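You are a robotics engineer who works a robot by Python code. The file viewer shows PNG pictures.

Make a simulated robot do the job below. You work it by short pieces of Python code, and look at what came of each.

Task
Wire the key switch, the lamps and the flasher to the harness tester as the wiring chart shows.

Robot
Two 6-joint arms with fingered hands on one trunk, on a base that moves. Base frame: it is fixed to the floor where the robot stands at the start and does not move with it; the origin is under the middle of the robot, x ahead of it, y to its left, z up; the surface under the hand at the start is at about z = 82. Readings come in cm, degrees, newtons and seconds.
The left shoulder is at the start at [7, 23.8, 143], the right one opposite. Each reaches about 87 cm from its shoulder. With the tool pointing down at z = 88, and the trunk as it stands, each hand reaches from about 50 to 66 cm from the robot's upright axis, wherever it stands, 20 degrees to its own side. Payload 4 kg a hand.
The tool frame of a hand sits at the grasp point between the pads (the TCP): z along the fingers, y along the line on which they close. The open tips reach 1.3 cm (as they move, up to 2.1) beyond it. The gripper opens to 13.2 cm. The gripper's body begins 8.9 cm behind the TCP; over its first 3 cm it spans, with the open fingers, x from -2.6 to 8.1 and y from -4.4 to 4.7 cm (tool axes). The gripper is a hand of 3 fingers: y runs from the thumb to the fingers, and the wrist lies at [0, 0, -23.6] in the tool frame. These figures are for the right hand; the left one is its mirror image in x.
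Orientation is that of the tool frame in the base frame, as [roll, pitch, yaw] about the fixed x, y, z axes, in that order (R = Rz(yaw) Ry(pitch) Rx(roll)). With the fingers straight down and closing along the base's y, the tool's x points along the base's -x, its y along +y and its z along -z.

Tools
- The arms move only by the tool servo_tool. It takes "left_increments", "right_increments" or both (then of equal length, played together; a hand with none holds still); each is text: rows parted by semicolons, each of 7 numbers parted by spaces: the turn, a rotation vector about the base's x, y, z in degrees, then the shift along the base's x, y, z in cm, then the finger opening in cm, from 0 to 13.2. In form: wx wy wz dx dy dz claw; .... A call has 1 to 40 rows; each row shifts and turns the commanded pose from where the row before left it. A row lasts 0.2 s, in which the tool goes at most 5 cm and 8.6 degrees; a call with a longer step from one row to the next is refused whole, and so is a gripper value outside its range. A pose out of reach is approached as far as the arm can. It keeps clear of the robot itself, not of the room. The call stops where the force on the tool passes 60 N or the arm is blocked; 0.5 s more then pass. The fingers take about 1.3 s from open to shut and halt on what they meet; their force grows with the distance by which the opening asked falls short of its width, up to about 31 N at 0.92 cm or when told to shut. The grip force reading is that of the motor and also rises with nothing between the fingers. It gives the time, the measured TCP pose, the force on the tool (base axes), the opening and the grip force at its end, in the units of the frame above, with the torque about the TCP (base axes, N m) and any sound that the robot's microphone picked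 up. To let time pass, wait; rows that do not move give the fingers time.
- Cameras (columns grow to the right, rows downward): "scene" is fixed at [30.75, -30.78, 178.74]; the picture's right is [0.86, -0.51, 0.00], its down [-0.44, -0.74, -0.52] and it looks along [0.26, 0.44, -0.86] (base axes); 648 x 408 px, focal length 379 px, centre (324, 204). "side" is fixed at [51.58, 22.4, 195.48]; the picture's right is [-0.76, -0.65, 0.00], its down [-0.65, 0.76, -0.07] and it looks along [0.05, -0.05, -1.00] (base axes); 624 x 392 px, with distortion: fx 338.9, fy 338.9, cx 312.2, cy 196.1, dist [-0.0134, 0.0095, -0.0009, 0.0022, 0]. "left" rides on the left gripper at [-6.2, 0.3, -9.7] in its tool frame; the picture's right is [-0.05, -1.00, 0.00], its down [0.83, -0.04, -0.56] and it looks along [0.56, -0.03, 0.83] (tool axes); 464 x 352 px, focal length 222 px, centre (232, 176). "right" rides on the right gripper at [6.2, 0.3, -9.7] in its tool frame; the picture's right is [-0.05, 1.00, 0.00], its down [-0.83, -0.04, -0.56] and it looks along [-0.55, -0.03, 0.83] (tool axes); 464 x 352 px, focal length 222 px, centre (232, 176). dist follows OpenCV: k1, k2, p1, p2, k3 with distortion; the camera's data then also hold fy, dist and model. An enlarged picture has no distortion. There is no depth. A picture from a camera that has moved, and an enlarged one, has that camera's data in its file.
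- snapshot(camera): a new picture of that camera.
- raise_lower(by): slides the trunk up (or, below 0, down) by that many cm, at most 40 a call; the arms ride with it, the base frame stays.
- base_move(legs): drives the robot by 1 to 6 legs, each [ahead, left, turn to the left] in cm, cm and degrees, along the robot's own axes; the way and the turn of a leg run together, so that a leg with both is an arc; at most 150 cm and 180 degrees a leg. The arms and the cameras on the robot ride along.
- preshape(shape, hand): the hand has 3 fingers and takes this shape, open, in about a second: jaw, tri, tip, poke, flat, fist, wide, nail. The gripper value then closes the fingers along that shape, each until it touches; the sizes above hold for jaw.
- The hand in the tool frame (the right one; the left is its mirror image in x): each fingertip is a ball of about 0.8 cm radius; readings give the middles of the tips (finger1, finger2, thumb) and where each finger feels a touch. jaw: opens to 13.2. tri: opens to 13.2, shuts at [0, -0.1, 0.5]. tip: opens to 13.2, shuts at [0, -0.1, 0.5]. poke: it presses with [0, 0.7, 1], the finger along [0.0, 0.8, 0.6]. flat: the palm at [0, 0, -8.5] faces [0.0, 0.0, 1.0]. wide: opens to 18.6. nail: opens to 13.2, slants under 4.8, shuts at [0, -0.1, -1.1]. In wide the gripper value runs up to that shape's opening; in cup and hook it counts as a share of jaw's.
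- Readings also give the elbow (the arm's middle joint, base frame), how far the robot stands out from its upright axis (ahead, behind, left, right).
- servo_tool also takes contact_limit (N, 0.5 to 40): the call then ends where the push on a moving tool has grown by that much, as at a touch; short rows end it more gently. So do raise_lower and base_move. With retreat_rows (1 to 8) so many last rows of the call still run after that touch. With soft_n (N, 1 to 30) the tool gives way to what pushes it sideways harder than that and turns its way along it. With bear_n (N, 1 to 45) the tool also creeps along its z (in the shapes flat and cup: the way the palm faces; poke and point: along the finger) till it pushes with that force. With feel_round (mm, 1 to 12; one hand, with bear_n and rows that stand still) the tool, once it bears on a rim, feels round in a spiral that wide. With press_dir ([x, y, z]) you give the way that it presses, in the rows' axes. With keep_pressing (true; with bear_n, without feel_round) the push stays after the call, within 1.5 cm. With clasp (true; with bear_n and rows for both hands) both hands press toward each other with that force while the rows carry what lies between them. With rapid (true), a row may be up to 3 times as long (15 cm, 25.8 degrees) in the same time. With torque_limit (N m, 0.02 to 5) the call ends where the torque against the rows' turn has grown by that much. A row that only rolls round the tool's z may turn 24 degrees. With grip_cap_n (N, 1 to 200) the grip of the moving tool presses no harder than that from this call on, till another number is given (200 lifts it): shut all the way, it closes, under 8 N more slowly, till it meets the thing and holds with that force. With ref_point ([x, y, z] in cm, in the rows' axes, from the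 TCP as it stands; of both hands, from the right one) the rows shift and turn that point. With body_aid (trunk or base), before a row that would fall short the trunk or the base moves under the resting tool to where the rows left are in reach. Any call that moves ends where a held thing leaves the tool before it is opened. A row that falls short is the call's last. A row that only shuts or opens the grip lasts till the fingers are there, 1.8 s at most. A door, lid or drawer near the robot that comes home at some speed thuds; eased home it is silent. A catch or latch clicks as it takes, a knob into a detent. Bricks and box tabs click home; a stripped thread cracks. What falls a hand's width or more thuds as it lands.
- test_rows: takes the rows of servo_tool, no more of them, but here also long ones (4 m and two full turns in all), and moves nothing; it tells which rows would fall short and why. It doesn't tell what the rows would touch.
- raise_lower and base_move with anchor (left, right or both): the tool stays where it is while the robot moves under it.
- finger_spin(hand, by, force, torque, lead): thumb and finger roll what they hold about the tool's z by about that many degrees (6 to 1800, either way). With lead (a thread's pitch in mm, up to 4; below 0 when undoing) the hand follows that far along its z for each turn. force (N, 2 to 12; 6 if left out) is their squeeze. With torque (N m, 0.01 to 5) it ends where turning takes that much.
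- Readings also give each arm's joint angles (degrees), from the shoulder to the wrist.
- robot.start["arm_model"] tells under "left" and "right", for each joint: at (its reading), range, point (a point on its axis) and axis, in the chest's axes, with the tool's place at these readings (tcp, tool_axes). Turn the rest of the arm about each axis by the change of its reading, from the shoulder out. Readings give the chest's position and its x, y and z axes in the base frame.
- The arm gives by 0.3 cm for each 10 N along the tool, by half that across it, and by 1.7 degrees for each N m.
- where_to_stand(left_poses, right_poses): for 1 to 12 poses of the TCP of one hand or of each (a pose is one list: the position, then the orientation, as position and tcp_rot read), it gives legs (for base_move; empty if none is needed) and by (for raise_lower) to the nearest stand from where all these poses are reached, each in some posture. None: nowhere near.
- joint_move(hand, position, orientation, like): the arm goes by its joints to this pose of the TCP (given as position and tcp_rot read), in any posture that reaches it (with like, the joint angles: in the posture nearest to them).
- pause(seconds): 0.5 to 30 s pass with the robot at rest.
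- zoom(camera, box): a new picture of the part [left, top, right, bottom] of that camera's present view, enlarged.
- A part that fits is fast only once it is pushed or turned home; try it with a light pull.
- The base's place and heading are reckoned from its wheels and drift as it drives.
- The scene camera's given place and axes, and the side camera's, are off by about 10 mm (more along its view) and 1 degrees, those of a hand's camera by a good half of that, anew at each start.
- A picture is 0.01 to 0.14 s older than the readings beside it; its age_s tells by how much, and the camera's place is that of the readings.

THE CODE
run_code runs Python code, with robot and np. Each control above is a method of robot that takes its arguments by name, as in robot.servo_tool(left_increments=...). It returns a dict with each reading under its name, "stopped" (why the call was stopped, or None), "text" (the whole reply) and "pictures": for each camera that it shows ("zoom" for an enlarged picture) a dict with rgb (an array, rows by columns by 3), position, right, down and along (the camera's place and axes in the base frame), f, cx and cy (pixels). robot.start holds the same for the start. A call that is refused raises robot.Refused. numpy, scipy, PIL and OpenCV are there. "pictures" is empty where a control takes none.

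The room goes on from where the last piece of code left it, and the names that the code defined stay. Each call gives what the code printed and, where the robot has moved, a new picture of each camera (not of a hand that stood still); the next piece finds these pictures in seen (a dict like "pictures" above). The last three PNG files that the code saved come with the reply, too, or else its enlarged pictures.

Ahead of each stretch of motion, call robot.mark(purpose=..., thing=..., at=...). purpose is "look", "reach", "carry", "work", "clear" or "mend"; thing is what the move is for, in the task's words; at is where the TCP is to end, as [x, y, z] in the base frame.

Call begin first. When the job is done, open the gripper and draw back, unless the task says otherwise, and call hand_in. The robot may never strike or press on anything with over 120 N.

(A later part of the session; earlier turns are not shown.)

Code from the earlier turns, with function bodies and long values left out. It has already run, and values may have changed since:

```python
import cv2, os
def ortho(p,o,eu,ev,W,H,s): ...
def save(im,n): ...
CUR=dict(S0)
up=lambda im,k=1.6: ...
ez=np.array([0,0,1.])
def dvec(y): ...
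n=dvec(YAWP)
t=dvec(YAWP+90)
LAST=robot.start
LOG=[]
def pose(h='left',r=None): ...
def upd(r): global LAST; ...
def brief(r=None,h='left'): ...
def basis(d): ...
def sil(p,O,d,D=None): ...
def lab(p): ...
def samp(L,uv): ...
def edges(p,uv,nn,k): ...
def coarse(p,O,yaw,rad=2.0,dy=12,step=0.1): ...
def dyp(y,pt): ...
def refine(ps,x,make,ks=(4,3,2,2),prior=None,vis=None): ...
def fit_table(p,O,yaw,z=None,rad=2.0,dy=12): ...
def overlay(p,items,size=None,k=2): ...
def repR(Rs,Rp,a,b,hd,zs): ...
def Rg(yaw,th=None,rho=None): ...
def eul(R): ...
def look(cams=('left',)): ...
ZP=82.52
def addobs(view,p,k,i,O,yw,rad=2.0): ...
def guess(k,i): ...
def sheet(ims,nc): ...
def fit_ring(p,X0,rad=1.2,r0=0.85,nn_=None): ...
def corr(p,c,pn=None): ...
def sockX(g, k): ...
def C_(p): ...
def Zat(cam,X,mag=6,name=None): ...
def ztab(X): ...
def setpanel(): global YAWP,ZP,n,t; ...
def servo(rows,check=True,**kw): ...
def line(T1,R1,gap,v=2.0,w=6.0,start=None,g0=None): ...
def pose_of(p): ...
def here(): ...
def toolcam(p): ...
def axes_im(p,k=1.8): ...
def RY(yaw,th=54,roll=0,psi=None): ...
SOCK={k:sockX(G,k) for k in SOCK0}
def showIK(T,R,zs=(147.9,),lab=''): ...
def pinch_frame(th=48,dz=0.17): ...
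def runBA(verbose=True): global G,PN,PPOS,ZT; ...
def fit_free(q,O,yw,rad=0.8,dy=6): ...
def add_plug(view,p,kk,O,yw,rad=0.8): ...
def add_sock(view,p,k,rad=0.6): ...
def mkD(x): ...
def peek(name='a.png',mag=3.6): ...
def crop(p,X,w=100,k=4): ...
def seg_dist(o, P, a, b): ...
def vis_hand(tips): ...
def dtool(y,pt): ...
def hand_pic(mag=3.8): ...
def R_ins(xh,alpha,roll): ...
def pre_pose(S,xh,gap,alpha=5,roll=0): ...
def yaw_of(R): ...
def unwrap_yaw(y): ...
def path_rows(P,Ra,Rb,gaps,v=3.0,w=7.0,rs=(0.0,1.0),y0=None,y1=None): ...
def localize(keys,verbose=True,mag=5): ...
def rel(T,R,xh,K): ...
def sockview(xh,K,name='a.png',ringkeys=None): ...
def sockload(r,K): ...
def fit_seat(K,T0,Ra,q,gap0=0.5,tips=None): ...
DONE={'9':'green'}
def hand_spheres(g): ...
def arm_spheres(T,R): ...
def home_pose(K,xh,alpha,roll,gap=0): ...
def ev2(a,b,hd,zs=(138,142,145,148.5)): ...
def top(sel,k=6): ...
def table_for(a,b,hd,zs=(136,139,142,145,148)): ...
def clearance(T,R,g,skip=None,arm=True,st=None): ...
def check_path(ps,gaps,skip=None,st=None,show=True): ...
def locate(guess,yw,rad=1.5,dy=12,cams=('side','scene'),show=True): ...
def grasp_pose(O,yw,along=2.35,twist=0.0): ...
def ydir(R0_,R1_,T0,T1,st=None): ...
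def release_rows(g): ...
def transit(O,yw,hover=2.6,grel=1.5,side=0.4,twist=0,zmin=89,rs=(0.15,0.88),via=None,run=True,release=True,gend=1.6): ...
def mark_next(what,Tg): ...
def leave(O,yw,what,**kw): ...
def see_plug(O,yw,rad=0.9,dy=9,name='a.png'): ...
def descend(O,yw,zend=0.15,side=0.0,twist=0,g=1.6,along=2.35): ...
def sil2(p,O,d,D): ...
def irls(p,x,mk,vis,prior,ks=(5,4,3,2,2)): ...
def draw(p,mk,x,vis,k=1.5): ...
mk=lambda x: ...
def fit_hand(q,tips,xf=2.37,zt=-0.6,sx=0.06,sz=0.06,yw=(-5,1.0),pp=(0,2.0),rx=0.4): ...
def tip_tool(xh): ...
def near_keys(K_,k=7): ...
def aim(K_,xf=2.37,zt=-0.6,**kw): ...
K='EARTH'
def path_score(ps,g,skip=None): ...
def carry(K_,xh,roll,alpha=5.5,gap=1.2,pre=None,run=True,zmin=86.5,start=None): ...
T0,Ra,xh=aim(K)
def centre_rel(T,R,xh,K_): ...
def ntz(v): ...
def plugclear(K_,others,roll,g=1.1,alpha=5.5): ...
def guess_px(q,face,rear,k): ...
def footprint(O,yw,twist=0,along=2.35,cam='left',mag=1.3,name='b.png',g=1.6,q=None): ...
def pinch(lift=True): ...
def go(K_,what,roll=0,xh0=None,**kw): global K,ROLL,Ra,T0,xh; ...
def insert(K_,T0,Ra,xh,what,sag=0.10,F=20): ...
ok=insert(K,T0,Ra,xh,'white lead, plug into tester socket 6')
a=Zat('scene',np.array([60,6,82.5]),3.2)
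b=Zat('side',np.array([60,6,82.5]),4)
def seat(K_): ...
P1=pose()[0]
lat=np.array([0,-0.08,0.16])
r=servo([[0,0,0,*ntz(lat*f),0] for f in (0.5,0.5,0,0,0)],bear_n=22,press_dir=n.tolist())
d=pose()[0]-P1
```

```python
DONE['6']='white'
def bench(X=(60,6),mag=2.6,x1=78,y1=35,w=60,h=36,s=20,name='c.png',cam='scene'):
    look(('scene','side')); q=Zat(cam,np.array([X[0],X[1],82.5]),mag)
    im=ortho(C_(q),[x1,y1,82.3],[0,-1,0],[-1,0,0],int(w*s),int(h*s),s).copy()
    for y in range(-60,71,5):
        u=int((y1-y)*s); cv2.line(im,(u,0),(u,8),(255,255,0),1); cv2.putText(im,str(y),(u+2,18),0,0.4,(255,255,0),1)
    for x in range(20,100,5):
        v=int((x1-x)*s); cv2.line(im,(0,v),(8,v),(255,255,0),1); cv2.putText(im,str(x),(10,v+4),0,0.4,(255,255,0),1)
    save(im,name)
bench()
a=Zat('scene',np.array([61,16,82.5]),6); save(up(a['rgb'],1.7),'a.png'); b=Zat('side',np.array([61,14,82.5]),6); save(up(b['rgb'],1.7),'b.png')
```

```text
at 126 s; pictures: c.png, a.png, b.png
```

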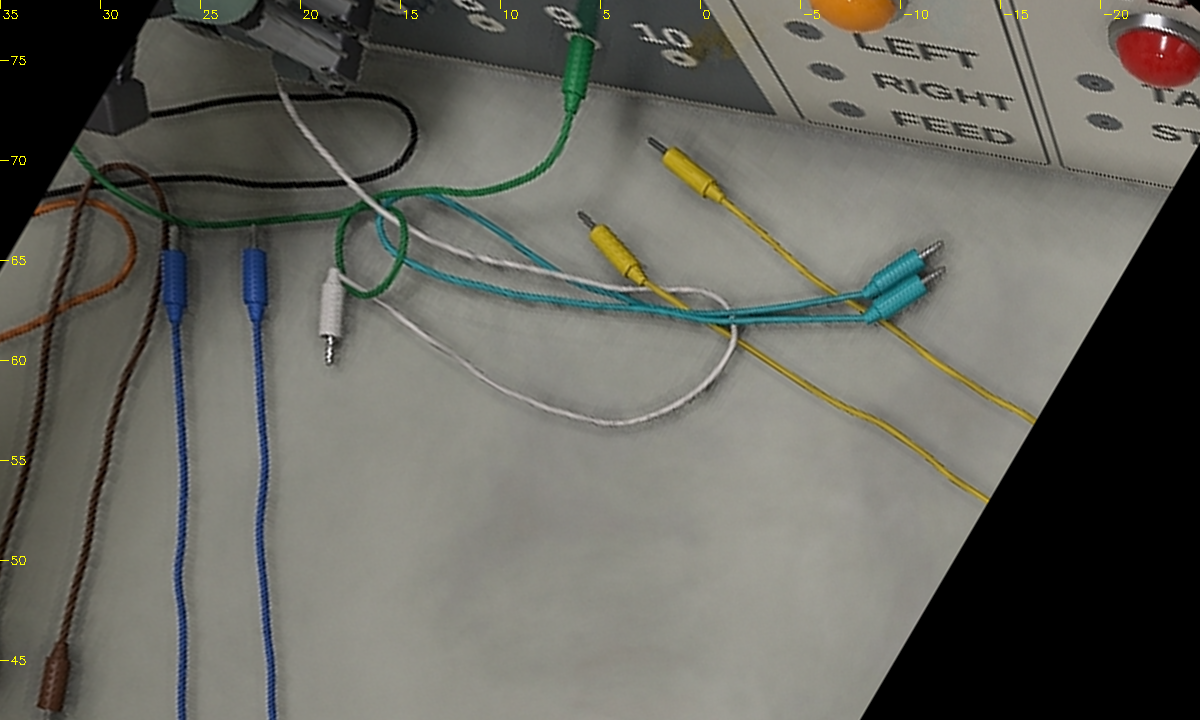

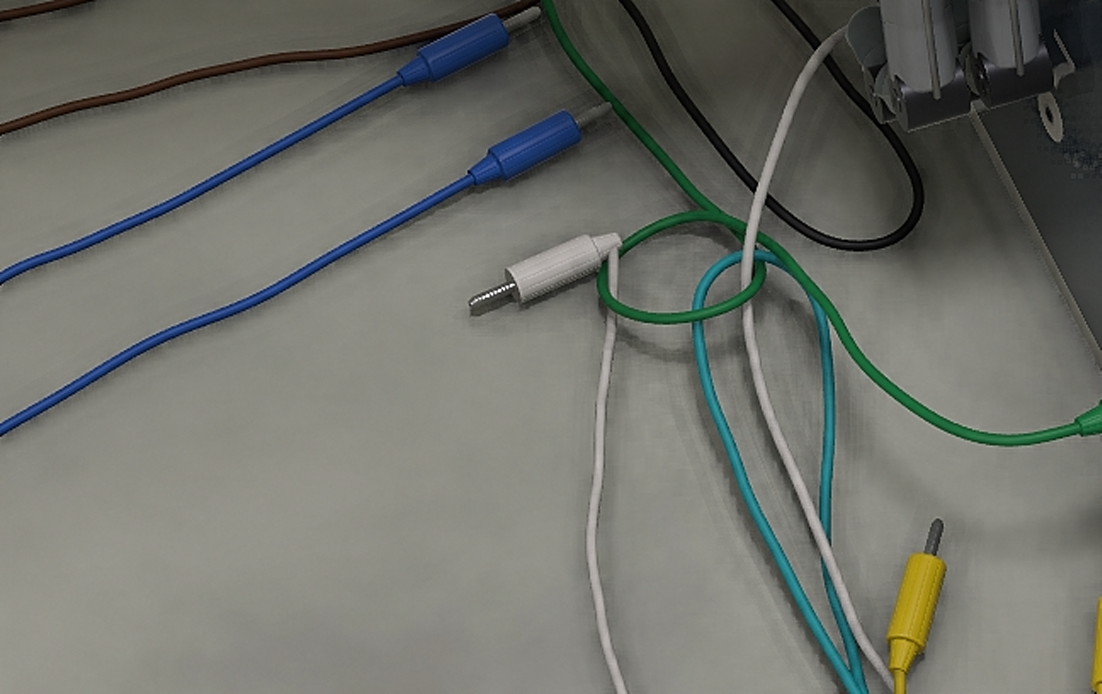

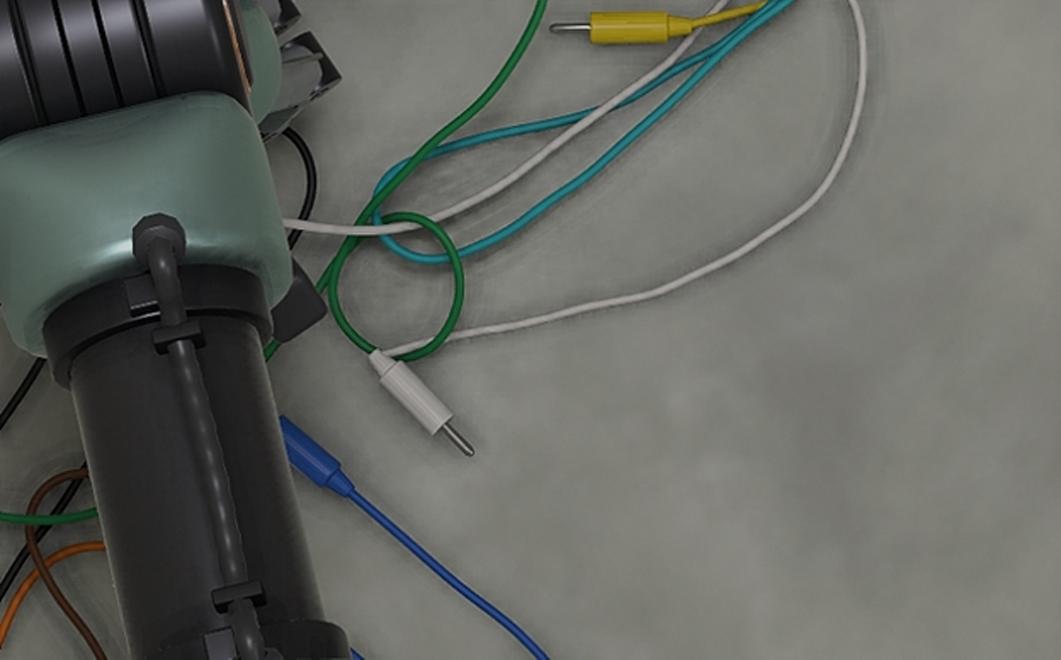

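```python
g1=guess_px(b,(441,423),(389,370),1.7); print(g1)
O,yw=locate(g1[0],g1[1],rad=0.5,dy=8,show=False)
q=Zat('scene',O,6)
ims=[footprint(O,yw,tw,al,q=q,name=None) for tw,al in ((0,2.35),(15,0.5),(25,0.3))]
save(np.hstack(ims),'b.png')
for tw,al in ((15,0.4),):
    T,R=grasp_pose(O,yw,al,tw); showIK(T,R,(142.2,145)); print(clearance(T,R,1.6))
```

```text
(array([61.18, 18.34, 82.49]), 175.94201234672585)
   locate side [61.08 18.31 82.49] 175.7 5.2 0.47
   locate scene [61.07 18.31 82.49] 176.8 6.2 0.27
 142.2 [-14, 40, 83, 41, -71, 145] m27 | [-14, 40, 83, -139, 71, -35] m25
 145 [-11, 36, 76, 38, -68, 141] m31 | [-11, 36, 76, -142, 68, -39] m22
{'panel': 6.506815949278591, 'chart': 9.181211460506795, 'wall': 18.47293477476319, 'table': 0.01999999999999602, 'lamp': 10.23233571323979, 'plugs': 4.025358119679089, 'ik': 27.21577552558938}
at 126 s; pictures: b.png
```

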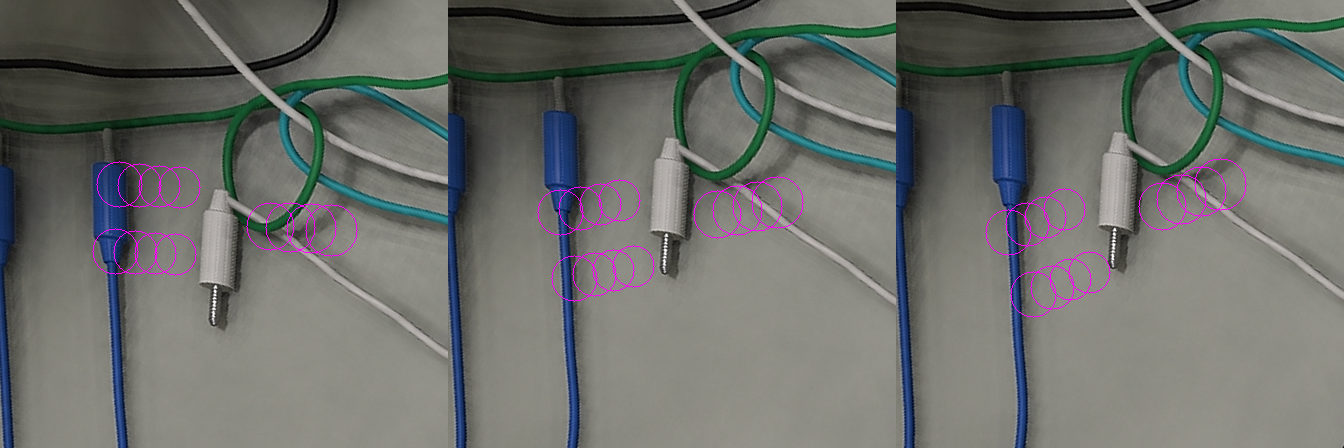

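```python
O=np.array([61.08,18.31,ZP]); yw=176.3
leave(O+1.95*dvec(yw),yw,'white lead, second plug',hover=2.4,side=0,twist=20,grel=1.6)
O2,y2=see_plug(O,yw,rad=0.6,dy=8)
```

```text
path 31 rows {'panel': 0.9, 'chart': 1.4, 'wall': 14.9, 'table': 2.4, 'lamp': 4.6, 'plugs': 7.5, 'ik': 18.5, 'jump': 9}
   path 31 rows {'panel': 0.9, 'chart': 1.4, 'wall': 14.9, 'table': 2.4, 'lamp': 4.6, 'plugs': 7.5, 'ik': 18.5, 'jump': 9}
t 133.0 stop None | pos [61.5, 18.18, 84.45] rot [-179.9, -1.4, -164.2] F [0.7, -0.1, 0.5] gap 1.63 grip 0.0 q [-17.4, 45.2, 0.0, 89.5, 46.6, -72.7, 153.1] chest 142.18
   seen [61.09 18.42 82.49] 174.5 7.0 0.46 in tool [0.38 0.28 2.01] TCP z cam/read 84.49 84.45
at 133 s; pictures: scene, left, side, a.png
```

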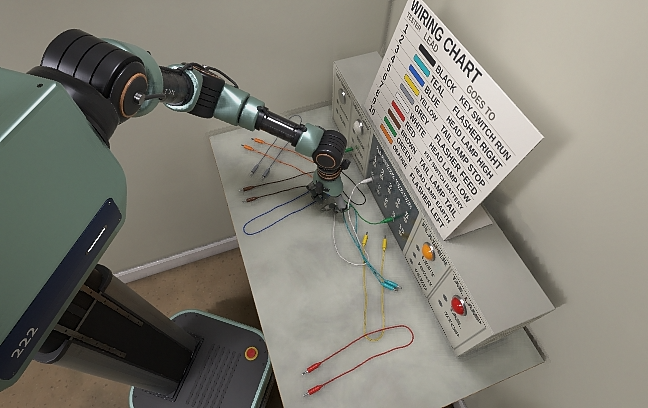

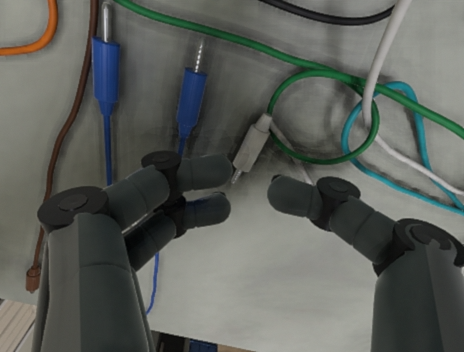

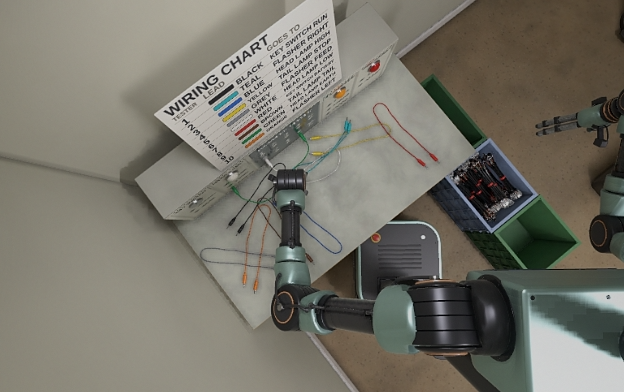

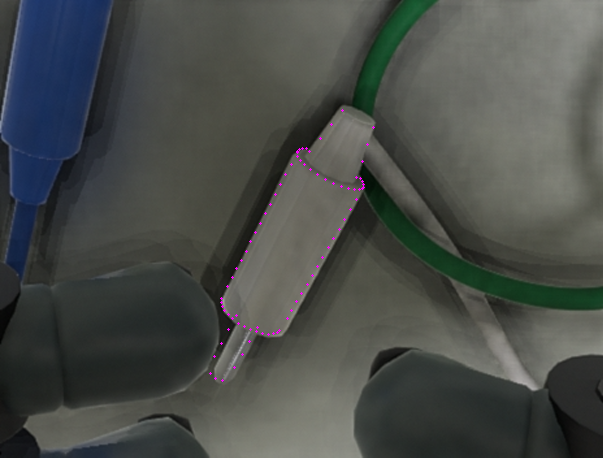

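```python
O,yw=O2,y2
rows,Tg=descend(O,yw,zend=0.2,side=0,twist=21,along=0.45)
r=servo(rows+[[0,0,0,0,0,0,0]],grip_cap_n=8); print(r['left_fingertips'],r.get('left_touch'))
dv=dvec(200)
robot.mark(purpose='work',thing='white lead, draw the second plug out of the green loop',at=[round(float(v),1) for v in Tg+6*dv])
r=servo([[0,0,0,*(s*dv+dz*ez),0] for s,dz in ((0.3,0.15),(0.8,0.1),(1.2,0),(1.4,0),(1.2,-0.1),(0.8,-0.15),(0.3,0))]); print(r['left_fingertips'],r.get('left_touch'))
q=hand_pic(2.2); save(up(q['rgb'],1.3),'a.png')
```

```text
t 135.4 stop None | pos [61.31, 18.22, 81.93] rot [-179.9, 0.0, -164.2] F [0.1, -0.1, 1.7] gap 0.42 grip 7.6 q [-15.7, 40.8, 0.0, 85.6, 41.7, -70.7, 150.7] chest 142.18
    ['left_touch: [[-1.06, 0.31, -0.99], [1.22, 0.19, -0.73], [-0.11, -0.43, -0.88]]']
[[-1.25, 0.85, -1.16], [1.16, 0.76, -1.13], [0.02, -1.19, -1.29]] [[-1.06, 0.31, -0.99], [1.22, 0.19, -0.73], [-0.11, -0.43, -0.88]]
t 137.4 stop None | pos [55.68, 16.31, 81.83] rot [-179.9, 0.0, -164.2] F [0.5, 0.6, 2.1] gap 0.34 grip 8.2 q [-21.4, 36.5, 0.0, 95.6, 35.2, -72.9, 157.3] chest 142.08
    ['left_touch: [[-1.11, 0.36, -0.97], [1.23, 0.17, -0.61], [-0.08, -0.48, -0.91]]']
[[-1.25, 0.85, -1.16], [1.16, 0.76, -1.13], [0.05, -1.12, -1.27]] [[-1.11, 0.36, -0.97], [1.23, 0.17, -0.61], [-0.08, -0.48, -0.91]]
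at 138 s; pictures: scene, left, side, a.png
```

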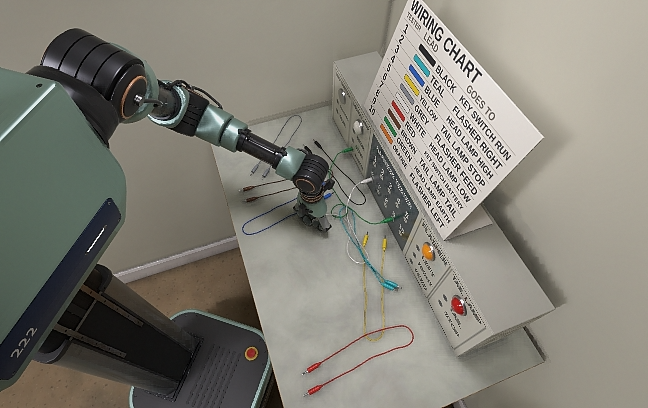

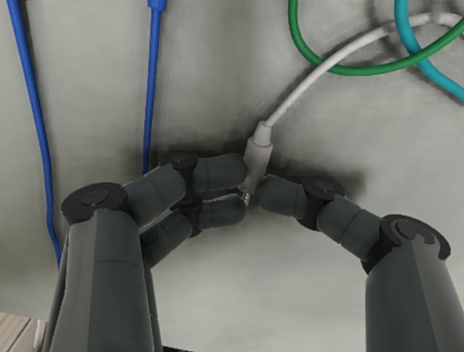

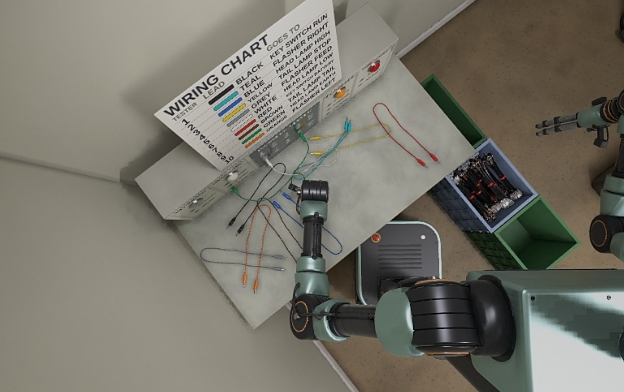

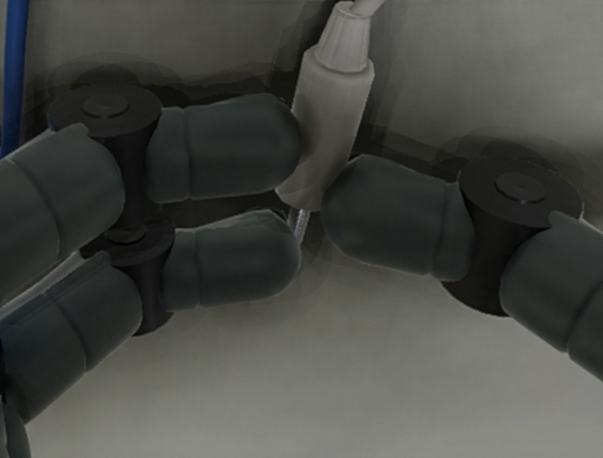

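```python
T,R=here(); g0=T+R@np.array([0.4,0,-0.6]); g0[2]=ZP
O,yw=see_plug(g0,185,rad=0.5,dy=10)
Tg,Rg_=grasp_pose(O,yw); robot.mark(purpose='reach',thing='white lead, second plug',at=[round(float(v),1) for v in Tg])
rows=[[0,0,0,0,0,0,1.6]]+line(Tg+0.17*ez,Rg_,1.6,v=0.8,w=4,start=(T,R))
r=servo(rows); O2,y2=see_plug(O,yw,rad=0.6,dy=10)
```

```text
seen [55.77 16.09 82.49] 187.6 5.2 0.49 in tool [ 0.06  0.08 -0.7 ] TCP z cam/read 81.79 81.83
t 140.0 stop None | pos [57.91, 16.66, 81.67] rot [-179.6, 0.1, -172.7] F [-0.1, 0.8, -0.9] gap 1.61 grip 0.1 q [-18.7, 37.7, 0.0, 91.6, 37.4, -72.2, 146.3] chest 142.07
   seen [55.91 15.68 82.49] 193.1 3.1 0.12 in tool [ 2.36 -0.51 -0.65] TCP z cam/read 81.84 81.67
at 140 s; pictures: scene, left, side, a.png
```

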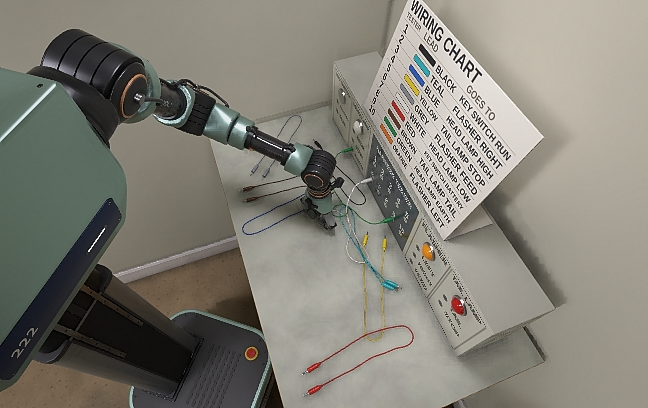

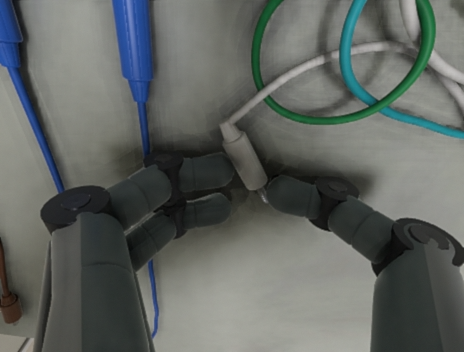

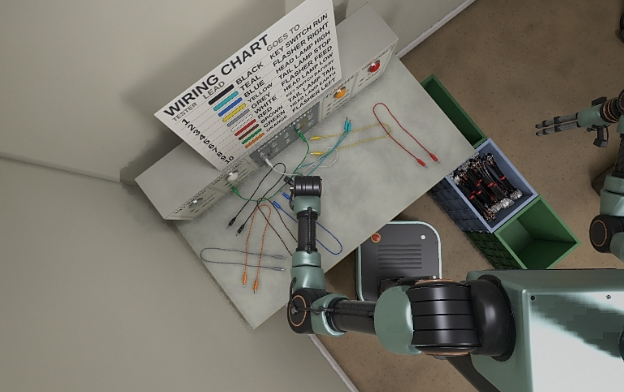

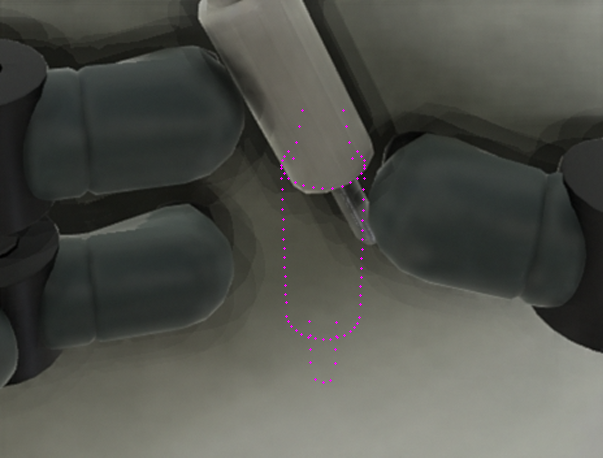

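```python
p=CUR['left']; g1=guess_px(p,(256,184),(232,140),1); print(g1)
O,yw=see_plug(g1[0],g1[1],rad=0.5,dy=10)
q=CUR['left']; save(np.hstack([footprint(O,yw,tw,2.35,q=q,name=None) for tw in (0,12)]),'b.png')
```

```text
(array([58.37, 16.17, 82.49]), 216.69332972549037)
   seen [58.47 16.13 82.49] 215.9 6.3 0.45 in tool [-0.23 -0.4  -0.65] TCP z cam/read 81.84 81.67
at 140 s; pictures: a.png, b.png
```

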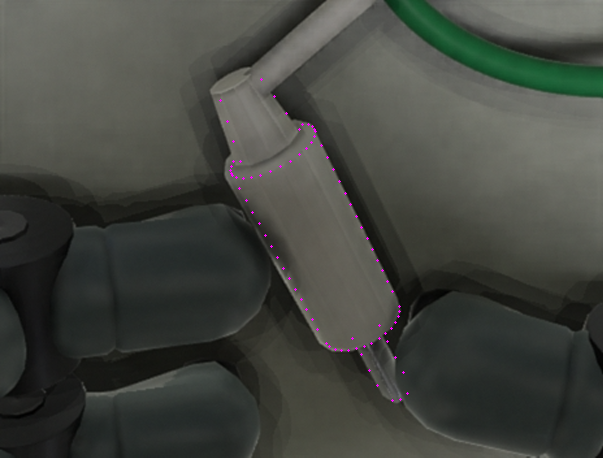

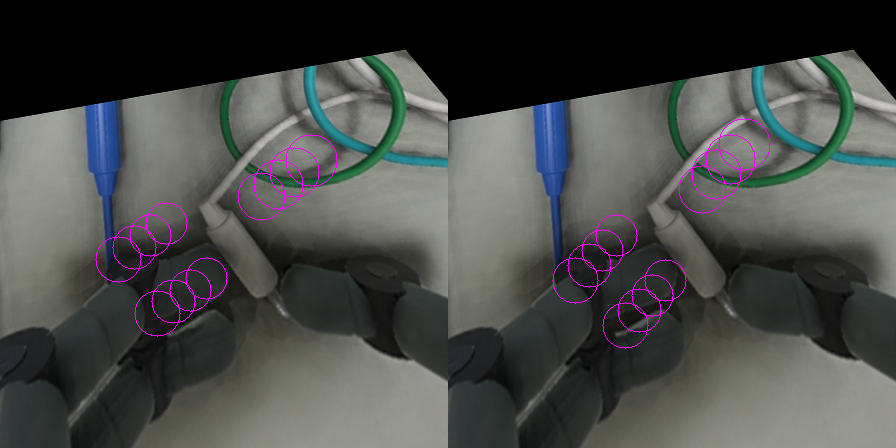

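```python
T,R=here(); T[2]=0.5*(T[2]+LAST['left_position'][2]); Tg,Rg_=grasp_pose(O,yw,2.35,-22); print(Tg-T)
robot.mark(purpose='mend',thing='white lead, second plug',at=[round(float(v),1) for v in Tg])
rows=[[0,0,0,0,0,0.05,2.8]]+line(Tg+0.2*ez,Rg_,2.8,v=0.7,w=4,start=(T+0.05*ez,R))
r=servo(rows); O2,y2=see_plug(O,yw,rad=1.0,dy=16)
```

```text
[ 2.19  1.01 -0.12]
t 141.9 stop None | pos [60.11, 17.73, 81.84] rot [179.8, 0.1, -166.4] F [-0.1, -0.1, -0.8] gap 2.73 grip 0.1 q [-16.9, 39.8, 0.0, 88.1, 39.9, -71.7, 150.4] chest 142.07
   seen [59.4  16.19 82.49] 228.3 3.3 0.17 in tool [ 1.13 -1.15 -0.69] TCP z cam/read 81.81 81.84
at 142 s; pictures: scene, left, side, a.png
```

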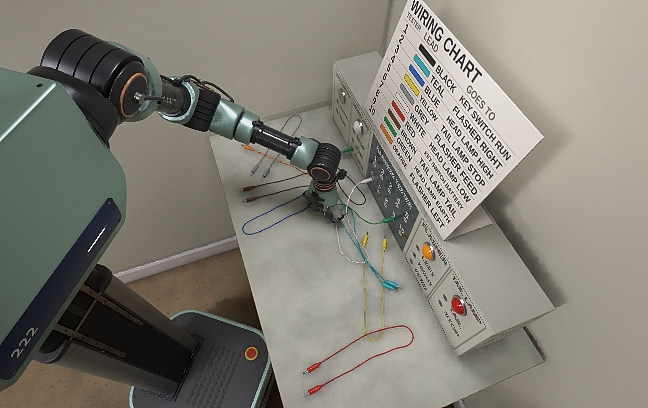

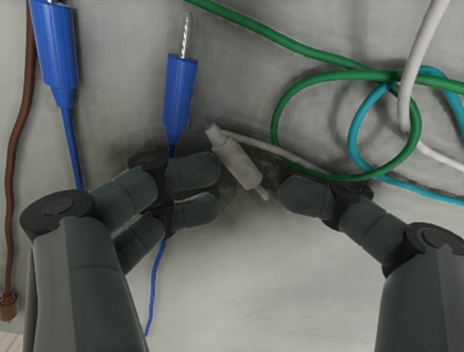

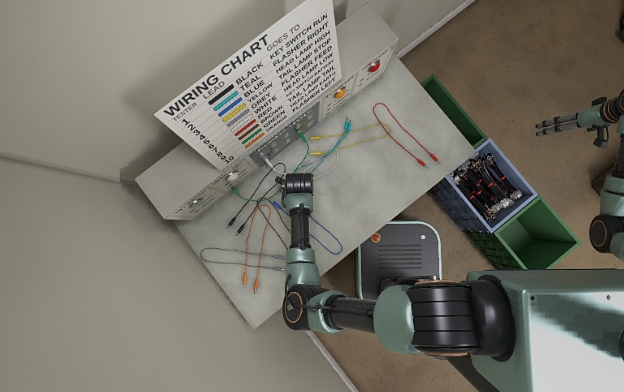

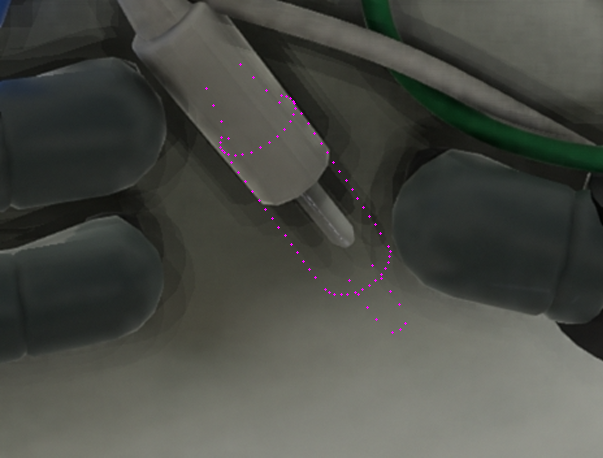

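```python
p=CUR['left']; g1=guess_px(p,(254,181),(222,143),1); print(g1)
O,yw=see_plug(g1[0],g1[1],rad=0.5,dy=10)
T,R=here(); print(R.T@(O-T))
Tg,Rg_=grasp_pose(O,yw,0.6,(197-yw)); print(Tg-T, R.T@(Tg-T))
```

```text
(array([60.61, 17.44, 82.49]), 233.09054313704064)
   seen [60.58 17.49 82.49] 232.1 6.3 0.53 in tool [-0.32 -0.17 -0.68] TCP z cam/read 81.81 81.84
[-0.32 -0.17 -0.68]
[ 0.71  0.38 -0.17] [-0.78  0.2   0.17]
at 142 s; pictures: a.png
```

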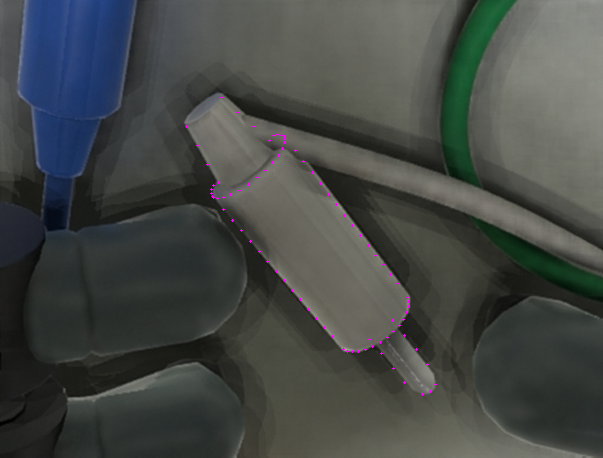

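```python
dT=R@np.array([-0.5,0.3,0]); dT[2]=0
robot.mark(purpose='mend',thing='white lead, draw the second plug out of the green loop',at=[49.5,14.5,81.9])
r=servo([[0,0,5,*(0.5*dT),2.8],[0,0,5,*(0.5*dT),2.4],[0,0,0,0,0,0,0]],grip_cap_n=8); print(r['left_fingertips'],r.get('left_touch'))
q=hand_pic(2.2); save(up(q['rgb'],1.3),'a.png')
```

```text
t 143.9 stop None | pos [60.58, 18.08, 81.87] rot [179.7, 0.0, -156.3] F [-0.9, 0.4, 1.2] gap 0.03 grip 0.2 q [-16.4, 40.3, 0.0, 87.0, 40.8, -71.5, 159.8] chest 142.07
    ['left_touch: [[-1.09, 0.06, -0.88], -, [-0.38, -0.64, -0.7]]']
[[-1.18, 0.66, -1.06], [1.14, 0.72, -1.12], [0.01, -1.08, -1.03]] [[-1.09, 0.06, -0.88], None, [-0.38, -0.64, -0.7]]
at 145 s; pictures: scene, left, side, a.png
```

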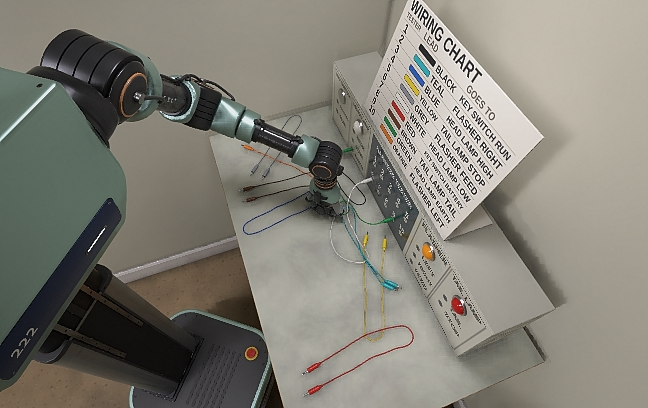

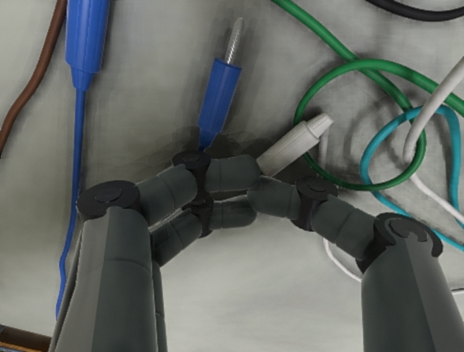

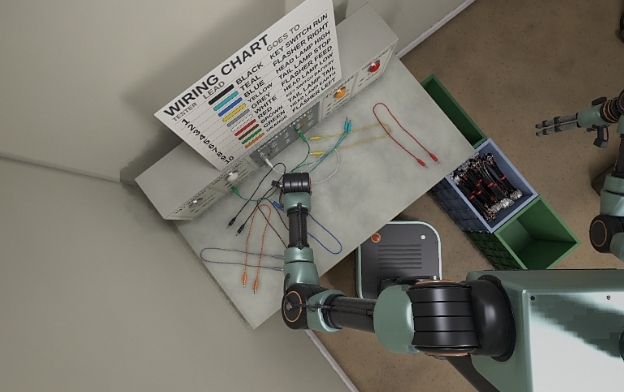

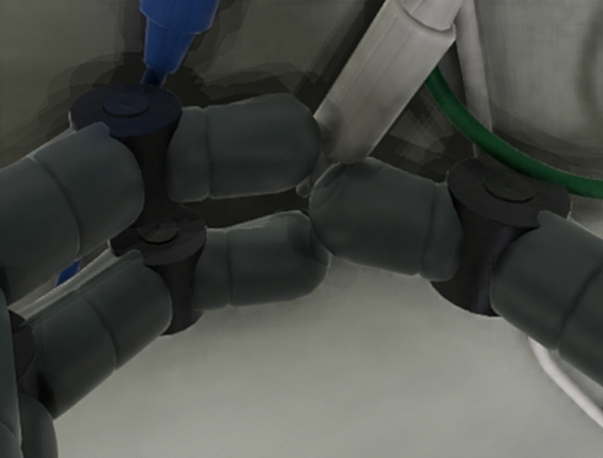

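```python
look(('left','scene','side')); T,R=pose_of(CUR['left'])
q=Zat('left',T+R@np.array([-2.5,-1.5,-0.6]),2.0); save(up(q['rgb'],2),'a.png')
a=Zat('scene',np.array([63,15,82.5]),6); save(up(a['rgb'],1.6),'b.png')
save(footprint(T+[0,0,0],165,0,0,q=CUR['left'],name=None),'c.png'); print(T)
```

```text
[60.8  18.04 81.84]
at 145 s; pictures: a.png, b.png, c.png
```

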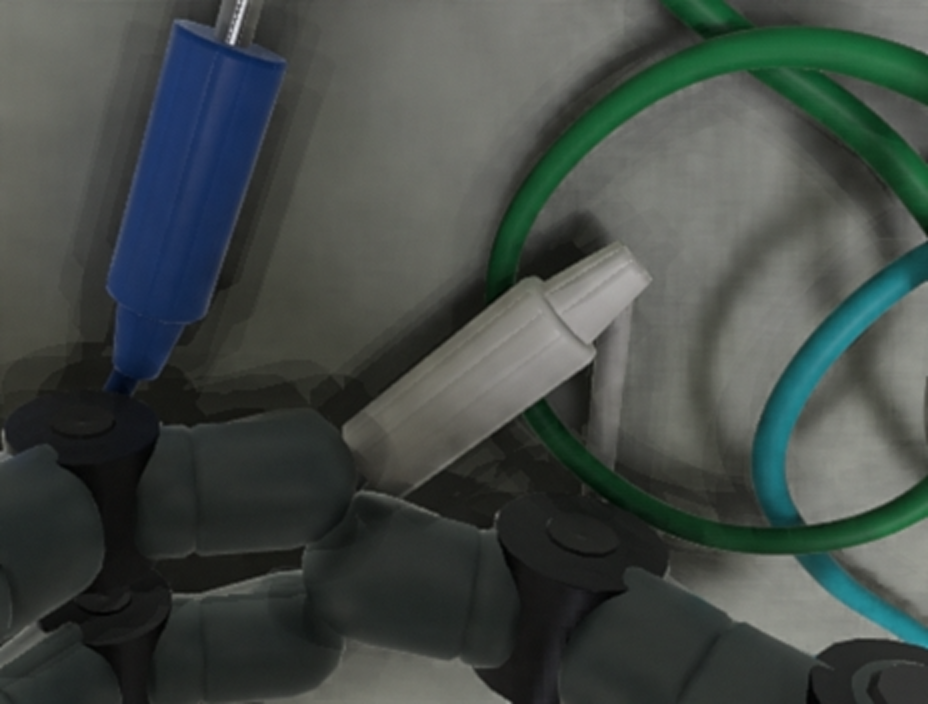

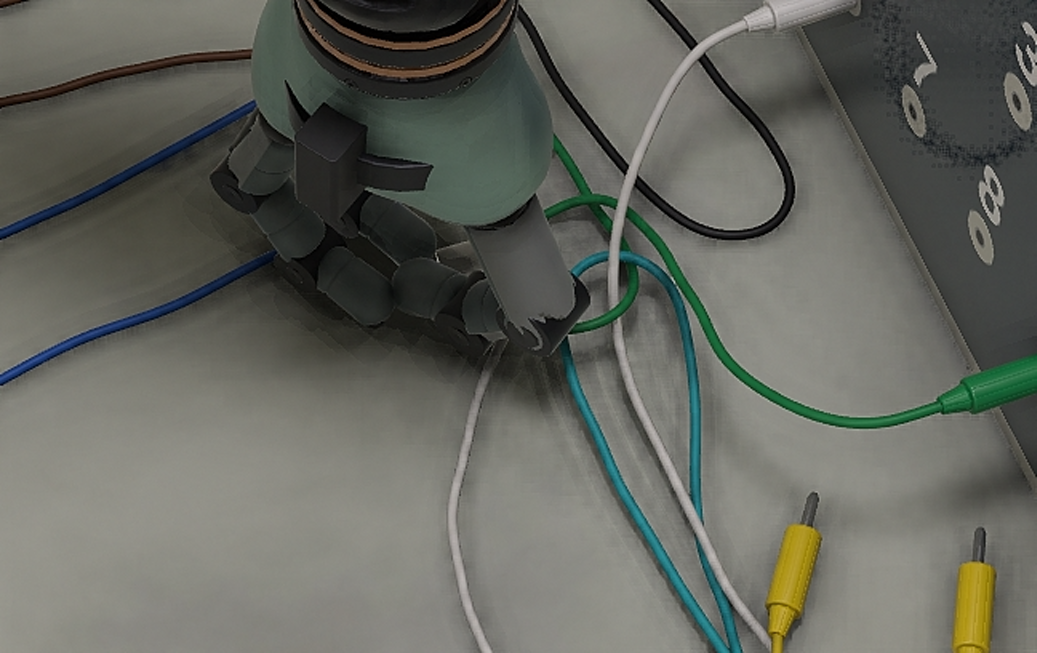

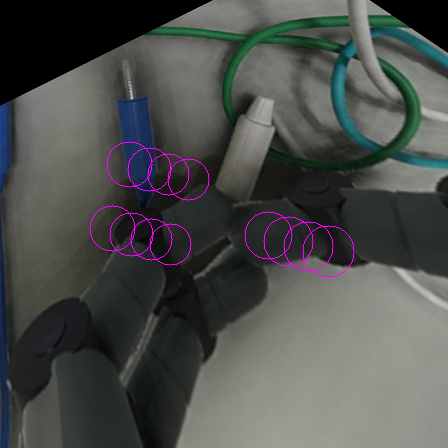

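```python
T,R=pose()
robot.mark(purpose='mend',thing='white lead, second plug',at=[round(float(v),1) for v in T+[0,0,2.2]])
r=servo([[0,0,0,0,0,0.3,1.6],[0,0,-4,0,0,0.7,1.6],[0,0,-5,0,0,0.8,1.6],[0,0,-4,0,0,0.4,1.6],[0,0,0,0,0,0,1.6]])
look(); T,R=pose_of(CUR['left']); q=Zat('left',np.array([62.5,18,82.5]),2.0); save(up(q['rgb'],2),'a.png')
```

```text
t 146.2 stop None | pos [60.58, 18.01, 84.07] rot [179.8, 0.1, -169.1] F [-0.6, -0.5, 0.6] gap 1.4 grip 0.0 q [-18.7, 43.9, 0.0, 91.7, 43.1, -72.5, 150.3] chest 142.07
at 147 s; pictures: scene, left, side, a.png
```

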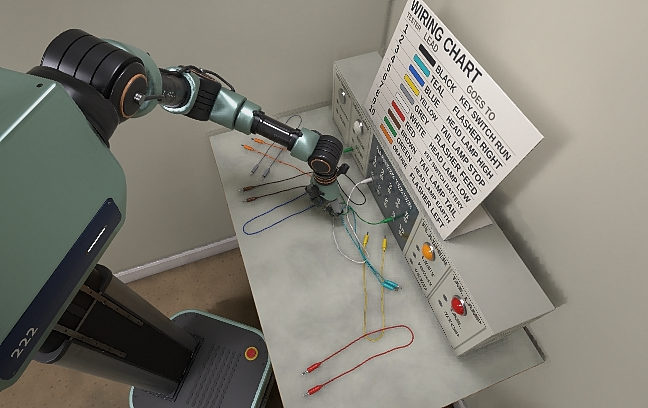

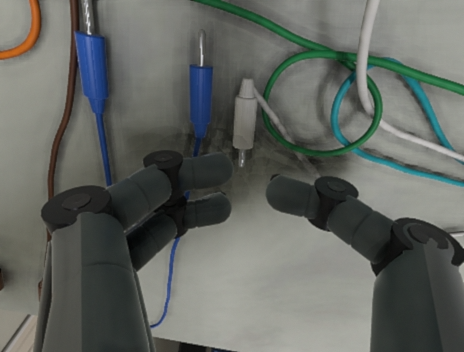

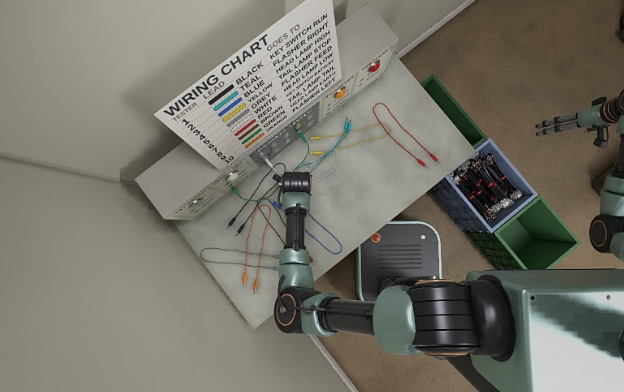

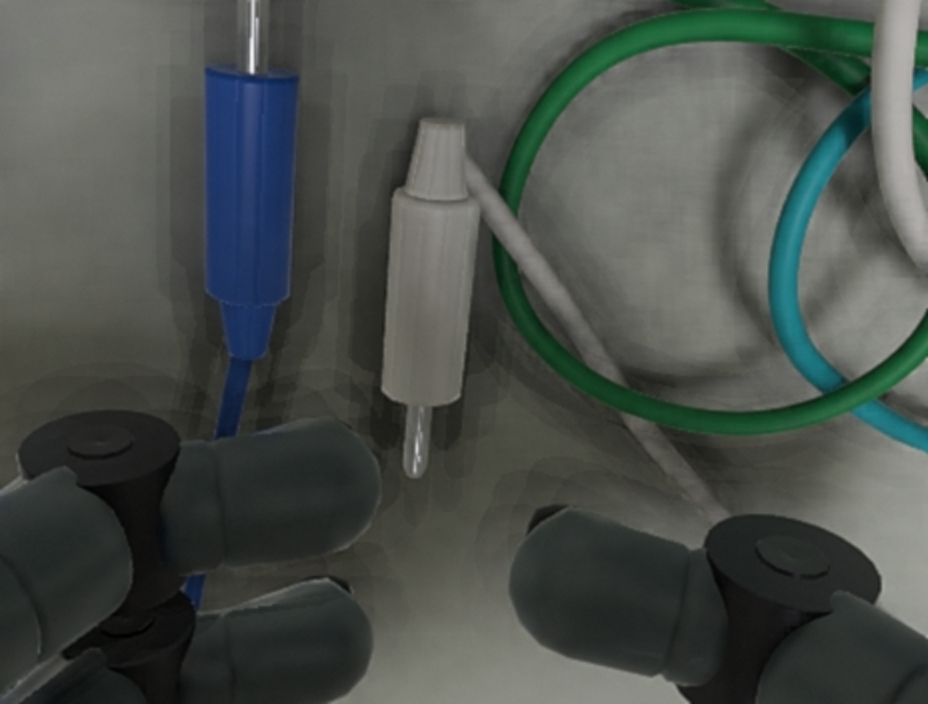

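```python
g1=guess_px(q,(423,392),(436,195),2); print(g1)
O,yw=see_plug(g1[0],g1[1],rad=0.4,dy=8)
g2=guess_px(q,(252,72),(247,295),2); Ob,yb=see_plug(g2[0],g2[1],rad=0.4,dy=8)
qq=Zat('left',O,1.3)
save(np.hstack([footprint(O,yw,tw,al,q=qq,name=None) for tw,al in ((0,0.3),(12,0.35),(10,-1.5))]),'b.png')
look(('scene','side')); a=Zat('scene',np.array([63,15,82.5]),6); save(up(a['rgb'],1.6),'a.png')
```

```text
(array([61.81, 18.42, 82.49]), 191.53086806869828)
   seen [61.83 18.63 82.49] 190.6 6.6 0.45 in tool [-1.22  0.41  1.52] TCP z cam/read 84.0 84.07
   seen [65.23 21.35 82.49] 8.1 5.4 0.26 in tool [-5.07  2.46  1.54] TCP z cam/read 84.0 84.07
at 148 s; pictures: b.png, a.png
```

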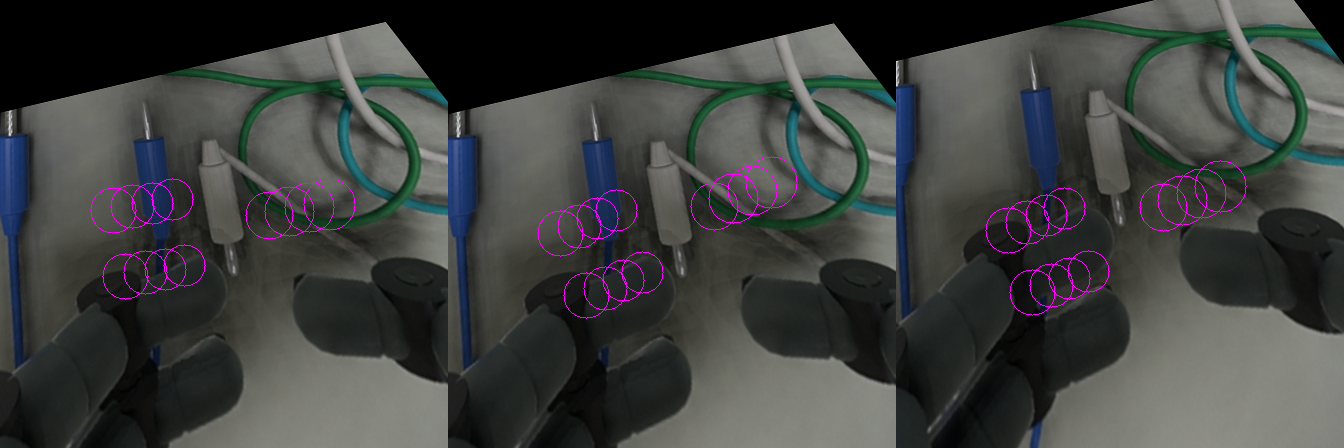

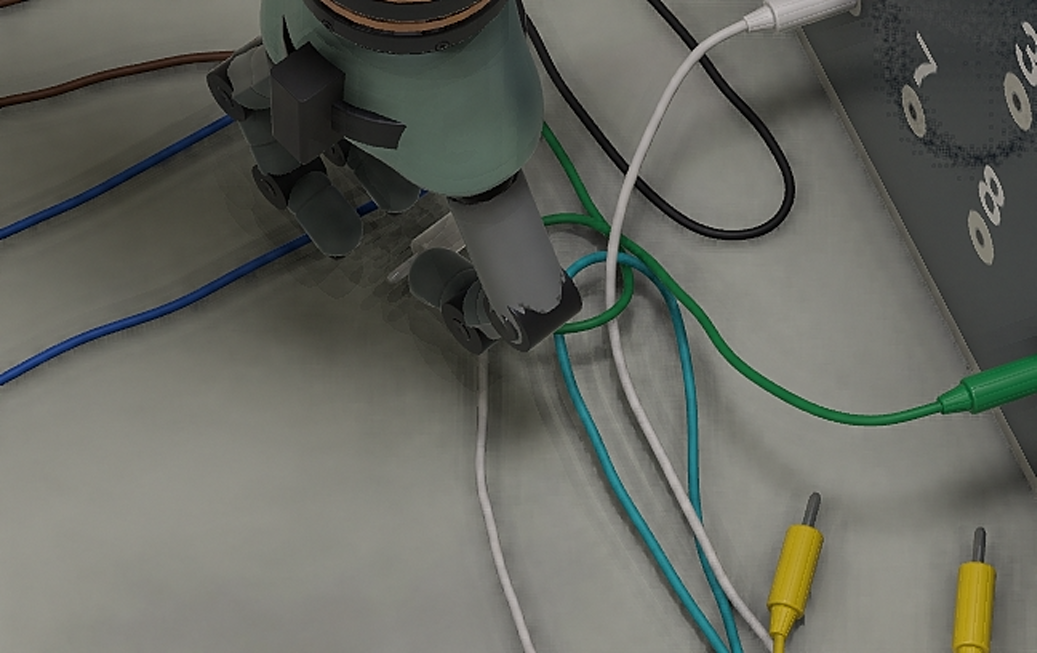

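```python
for l in LOG:
    if l.get('left_shape')!='nail' and l['left_finger_gap']<5: print(l['clock'],l['left_shape'],l['left_finger_gap'],l['left_gripper_force'],l['left_fingertips'],l.get('left_touch'),l['left_position'][2],l['left_tcp_rot'],l['left_force'])
```

```text
19.3 jaw 3.22 6.2 [[-1.19, 2.12, 0.65], [1.17, 2.28, 0.61], [-0.04, -2.88, 0.46]] None 85.98 [173.8, -12.9, 74.2] [-0.1, 0.2, -0.4]
22.4 jaw 2.26 0.0 [[-1.22, 1.94, 0.5], [1.23, 1.96, 0.47], [0.12, -2.03, 0.39]] None 83.88 [173.2, -13.1, 74.9] [-0.8, 0.1, -0.1]
23.9 jaw 0.03 5.4 [[-1.14, 0.56, 0.51], [1.16, 0.59, 0.52], [-0.02, -0.67, 0.3]] [[-1.16, 0.2, 0.94], [0.8, 0.41, 1.32], [-0.11, -0.27, 0.85]] 83.92 [173.1, -13.1, 74.9] [0.9, 0.0, 4.4]
25.7 jaw 0.03 10.5 [[-1.16, 0.26, 0.38], [1.15, 0.28, 0.38], [0.02, -0.37, 0.16]] None 85.33 [173.2, -13.0, 74.9] [0.9, 0.1, 0.0]
27.7 jaw 1.65 0.0 [[-1.18, 1.59, 0.44], [1.25, 1.54, 0.52], [-0.05, -1.73, 0.31]] None 86.05 [153.4, -41.9, 108.2] [0.0, 0.0, 0.2]
28.8 jaw 1.65 0.1 [[-1.18, 1.59, 0.44], [1.25, 1.54, 0.52], [-0.05, -1.73, 0.31]] None 84.12 [153.1, -41.6, 108.7] [0.0, -0.3, -0.5]
30.2 jaw 1.66 0.1 [[-1.18, 1.59, 0.44], [1.25, 1.54, 0.52], [-0.05, -1.73, 0.31]] [None, None, [-0.51, -1.88, 1.41]] 83.9 [153.2, -41.7, 108.7] [0.0, -0.2, 2.0]
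32.1 jaw 0.37 5.9 [[-1.18, 1.14, 0.51], [1.22, 0.33, 0.44], [-0.03, -0.82, 0.31]] [[-1.42, 0.85, 1.08], None, [-0.45, -0.28, 0.51]] 83.6 [152.9, -41.6, 108.7] [0.5, 0.5, 1.4]
33.4 jaw 0.0 3.7 [[-1.19, 0.54, 0.53], [1.23, 0.49, 0.56], [0.05, -0.58, 0.39]] None 85.27 [153.2, -41.6, 108.6] [-0.3, -0.2, -0.2]
at 148 s; pictures: none, as the robot has not moved
```

```python
T,R=here(); Tg,Rg_=grasp_pose(O,yw,0.55,10); Tg[2]=83.25
robot.mark(purpose='mend',thing='white lead, second plug',at=[round(float(v),1) for v in Tg])
Th=Tg+2.3*ez
r=servo(line(Th,Rg_,3.0,v=1.0,w=5,start=(T,R)))
r=upd(robot.preshape(shape='jaw',hand='left')); brief()
r=servo([[0,0,0,0,0,0,1.5],[0,0,0,0,0,-0.4,1.5],[0,0,0,0,0,-0.4,1.5]]); print(r['left_fingertips'])
O2,y2=see_plug(O,yw,rad=0.4,dy=6)
```

```text
t 148.8 stop None | pos [62.28, 18.49, 85.54] rot [-179.9, -0.5, -159.4] F [-0.7, -0.9, 0.4] gap 2.76 grip 0.0 q [-18.2, 47.7, 0.0, 90.9, 47.9, -72.5, 159.2] chest 142.07
t 149.7 stop None | pos [62.28, 18.49, 85.55] rot [-179.9, -0.4, -159.5] F [-0.4, -0.9, 0.0] gap 13.08 grip 0.0 q [-18.1, 47.6, 0.0, 90.9, 47.8, -72.5, 159.1] chest 142.07
t 152.9 stop None | pos [62.35, 18.76, 84.81] rot [180.0, -0.4, -159.7] F [0.3, 1.4, 0.6] gap 1.52 grip 0.1 q [-17.7, 46.6, 0.0, 89.4, 47.1, -72.0, 157.9] chest 142.07
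[[-1.2, 1.56, 0.46], [1.18, 1.62, 0.52], [0.0, -1.72, 0.4]]
   seen [61.59 18.62 82.49] 190.9 7.1 0.42 in tool [0.64 0.21 2.41] TCP z cam/read 84.89 84.81
at 153 s; pictures: scene, left, side, a.png
```

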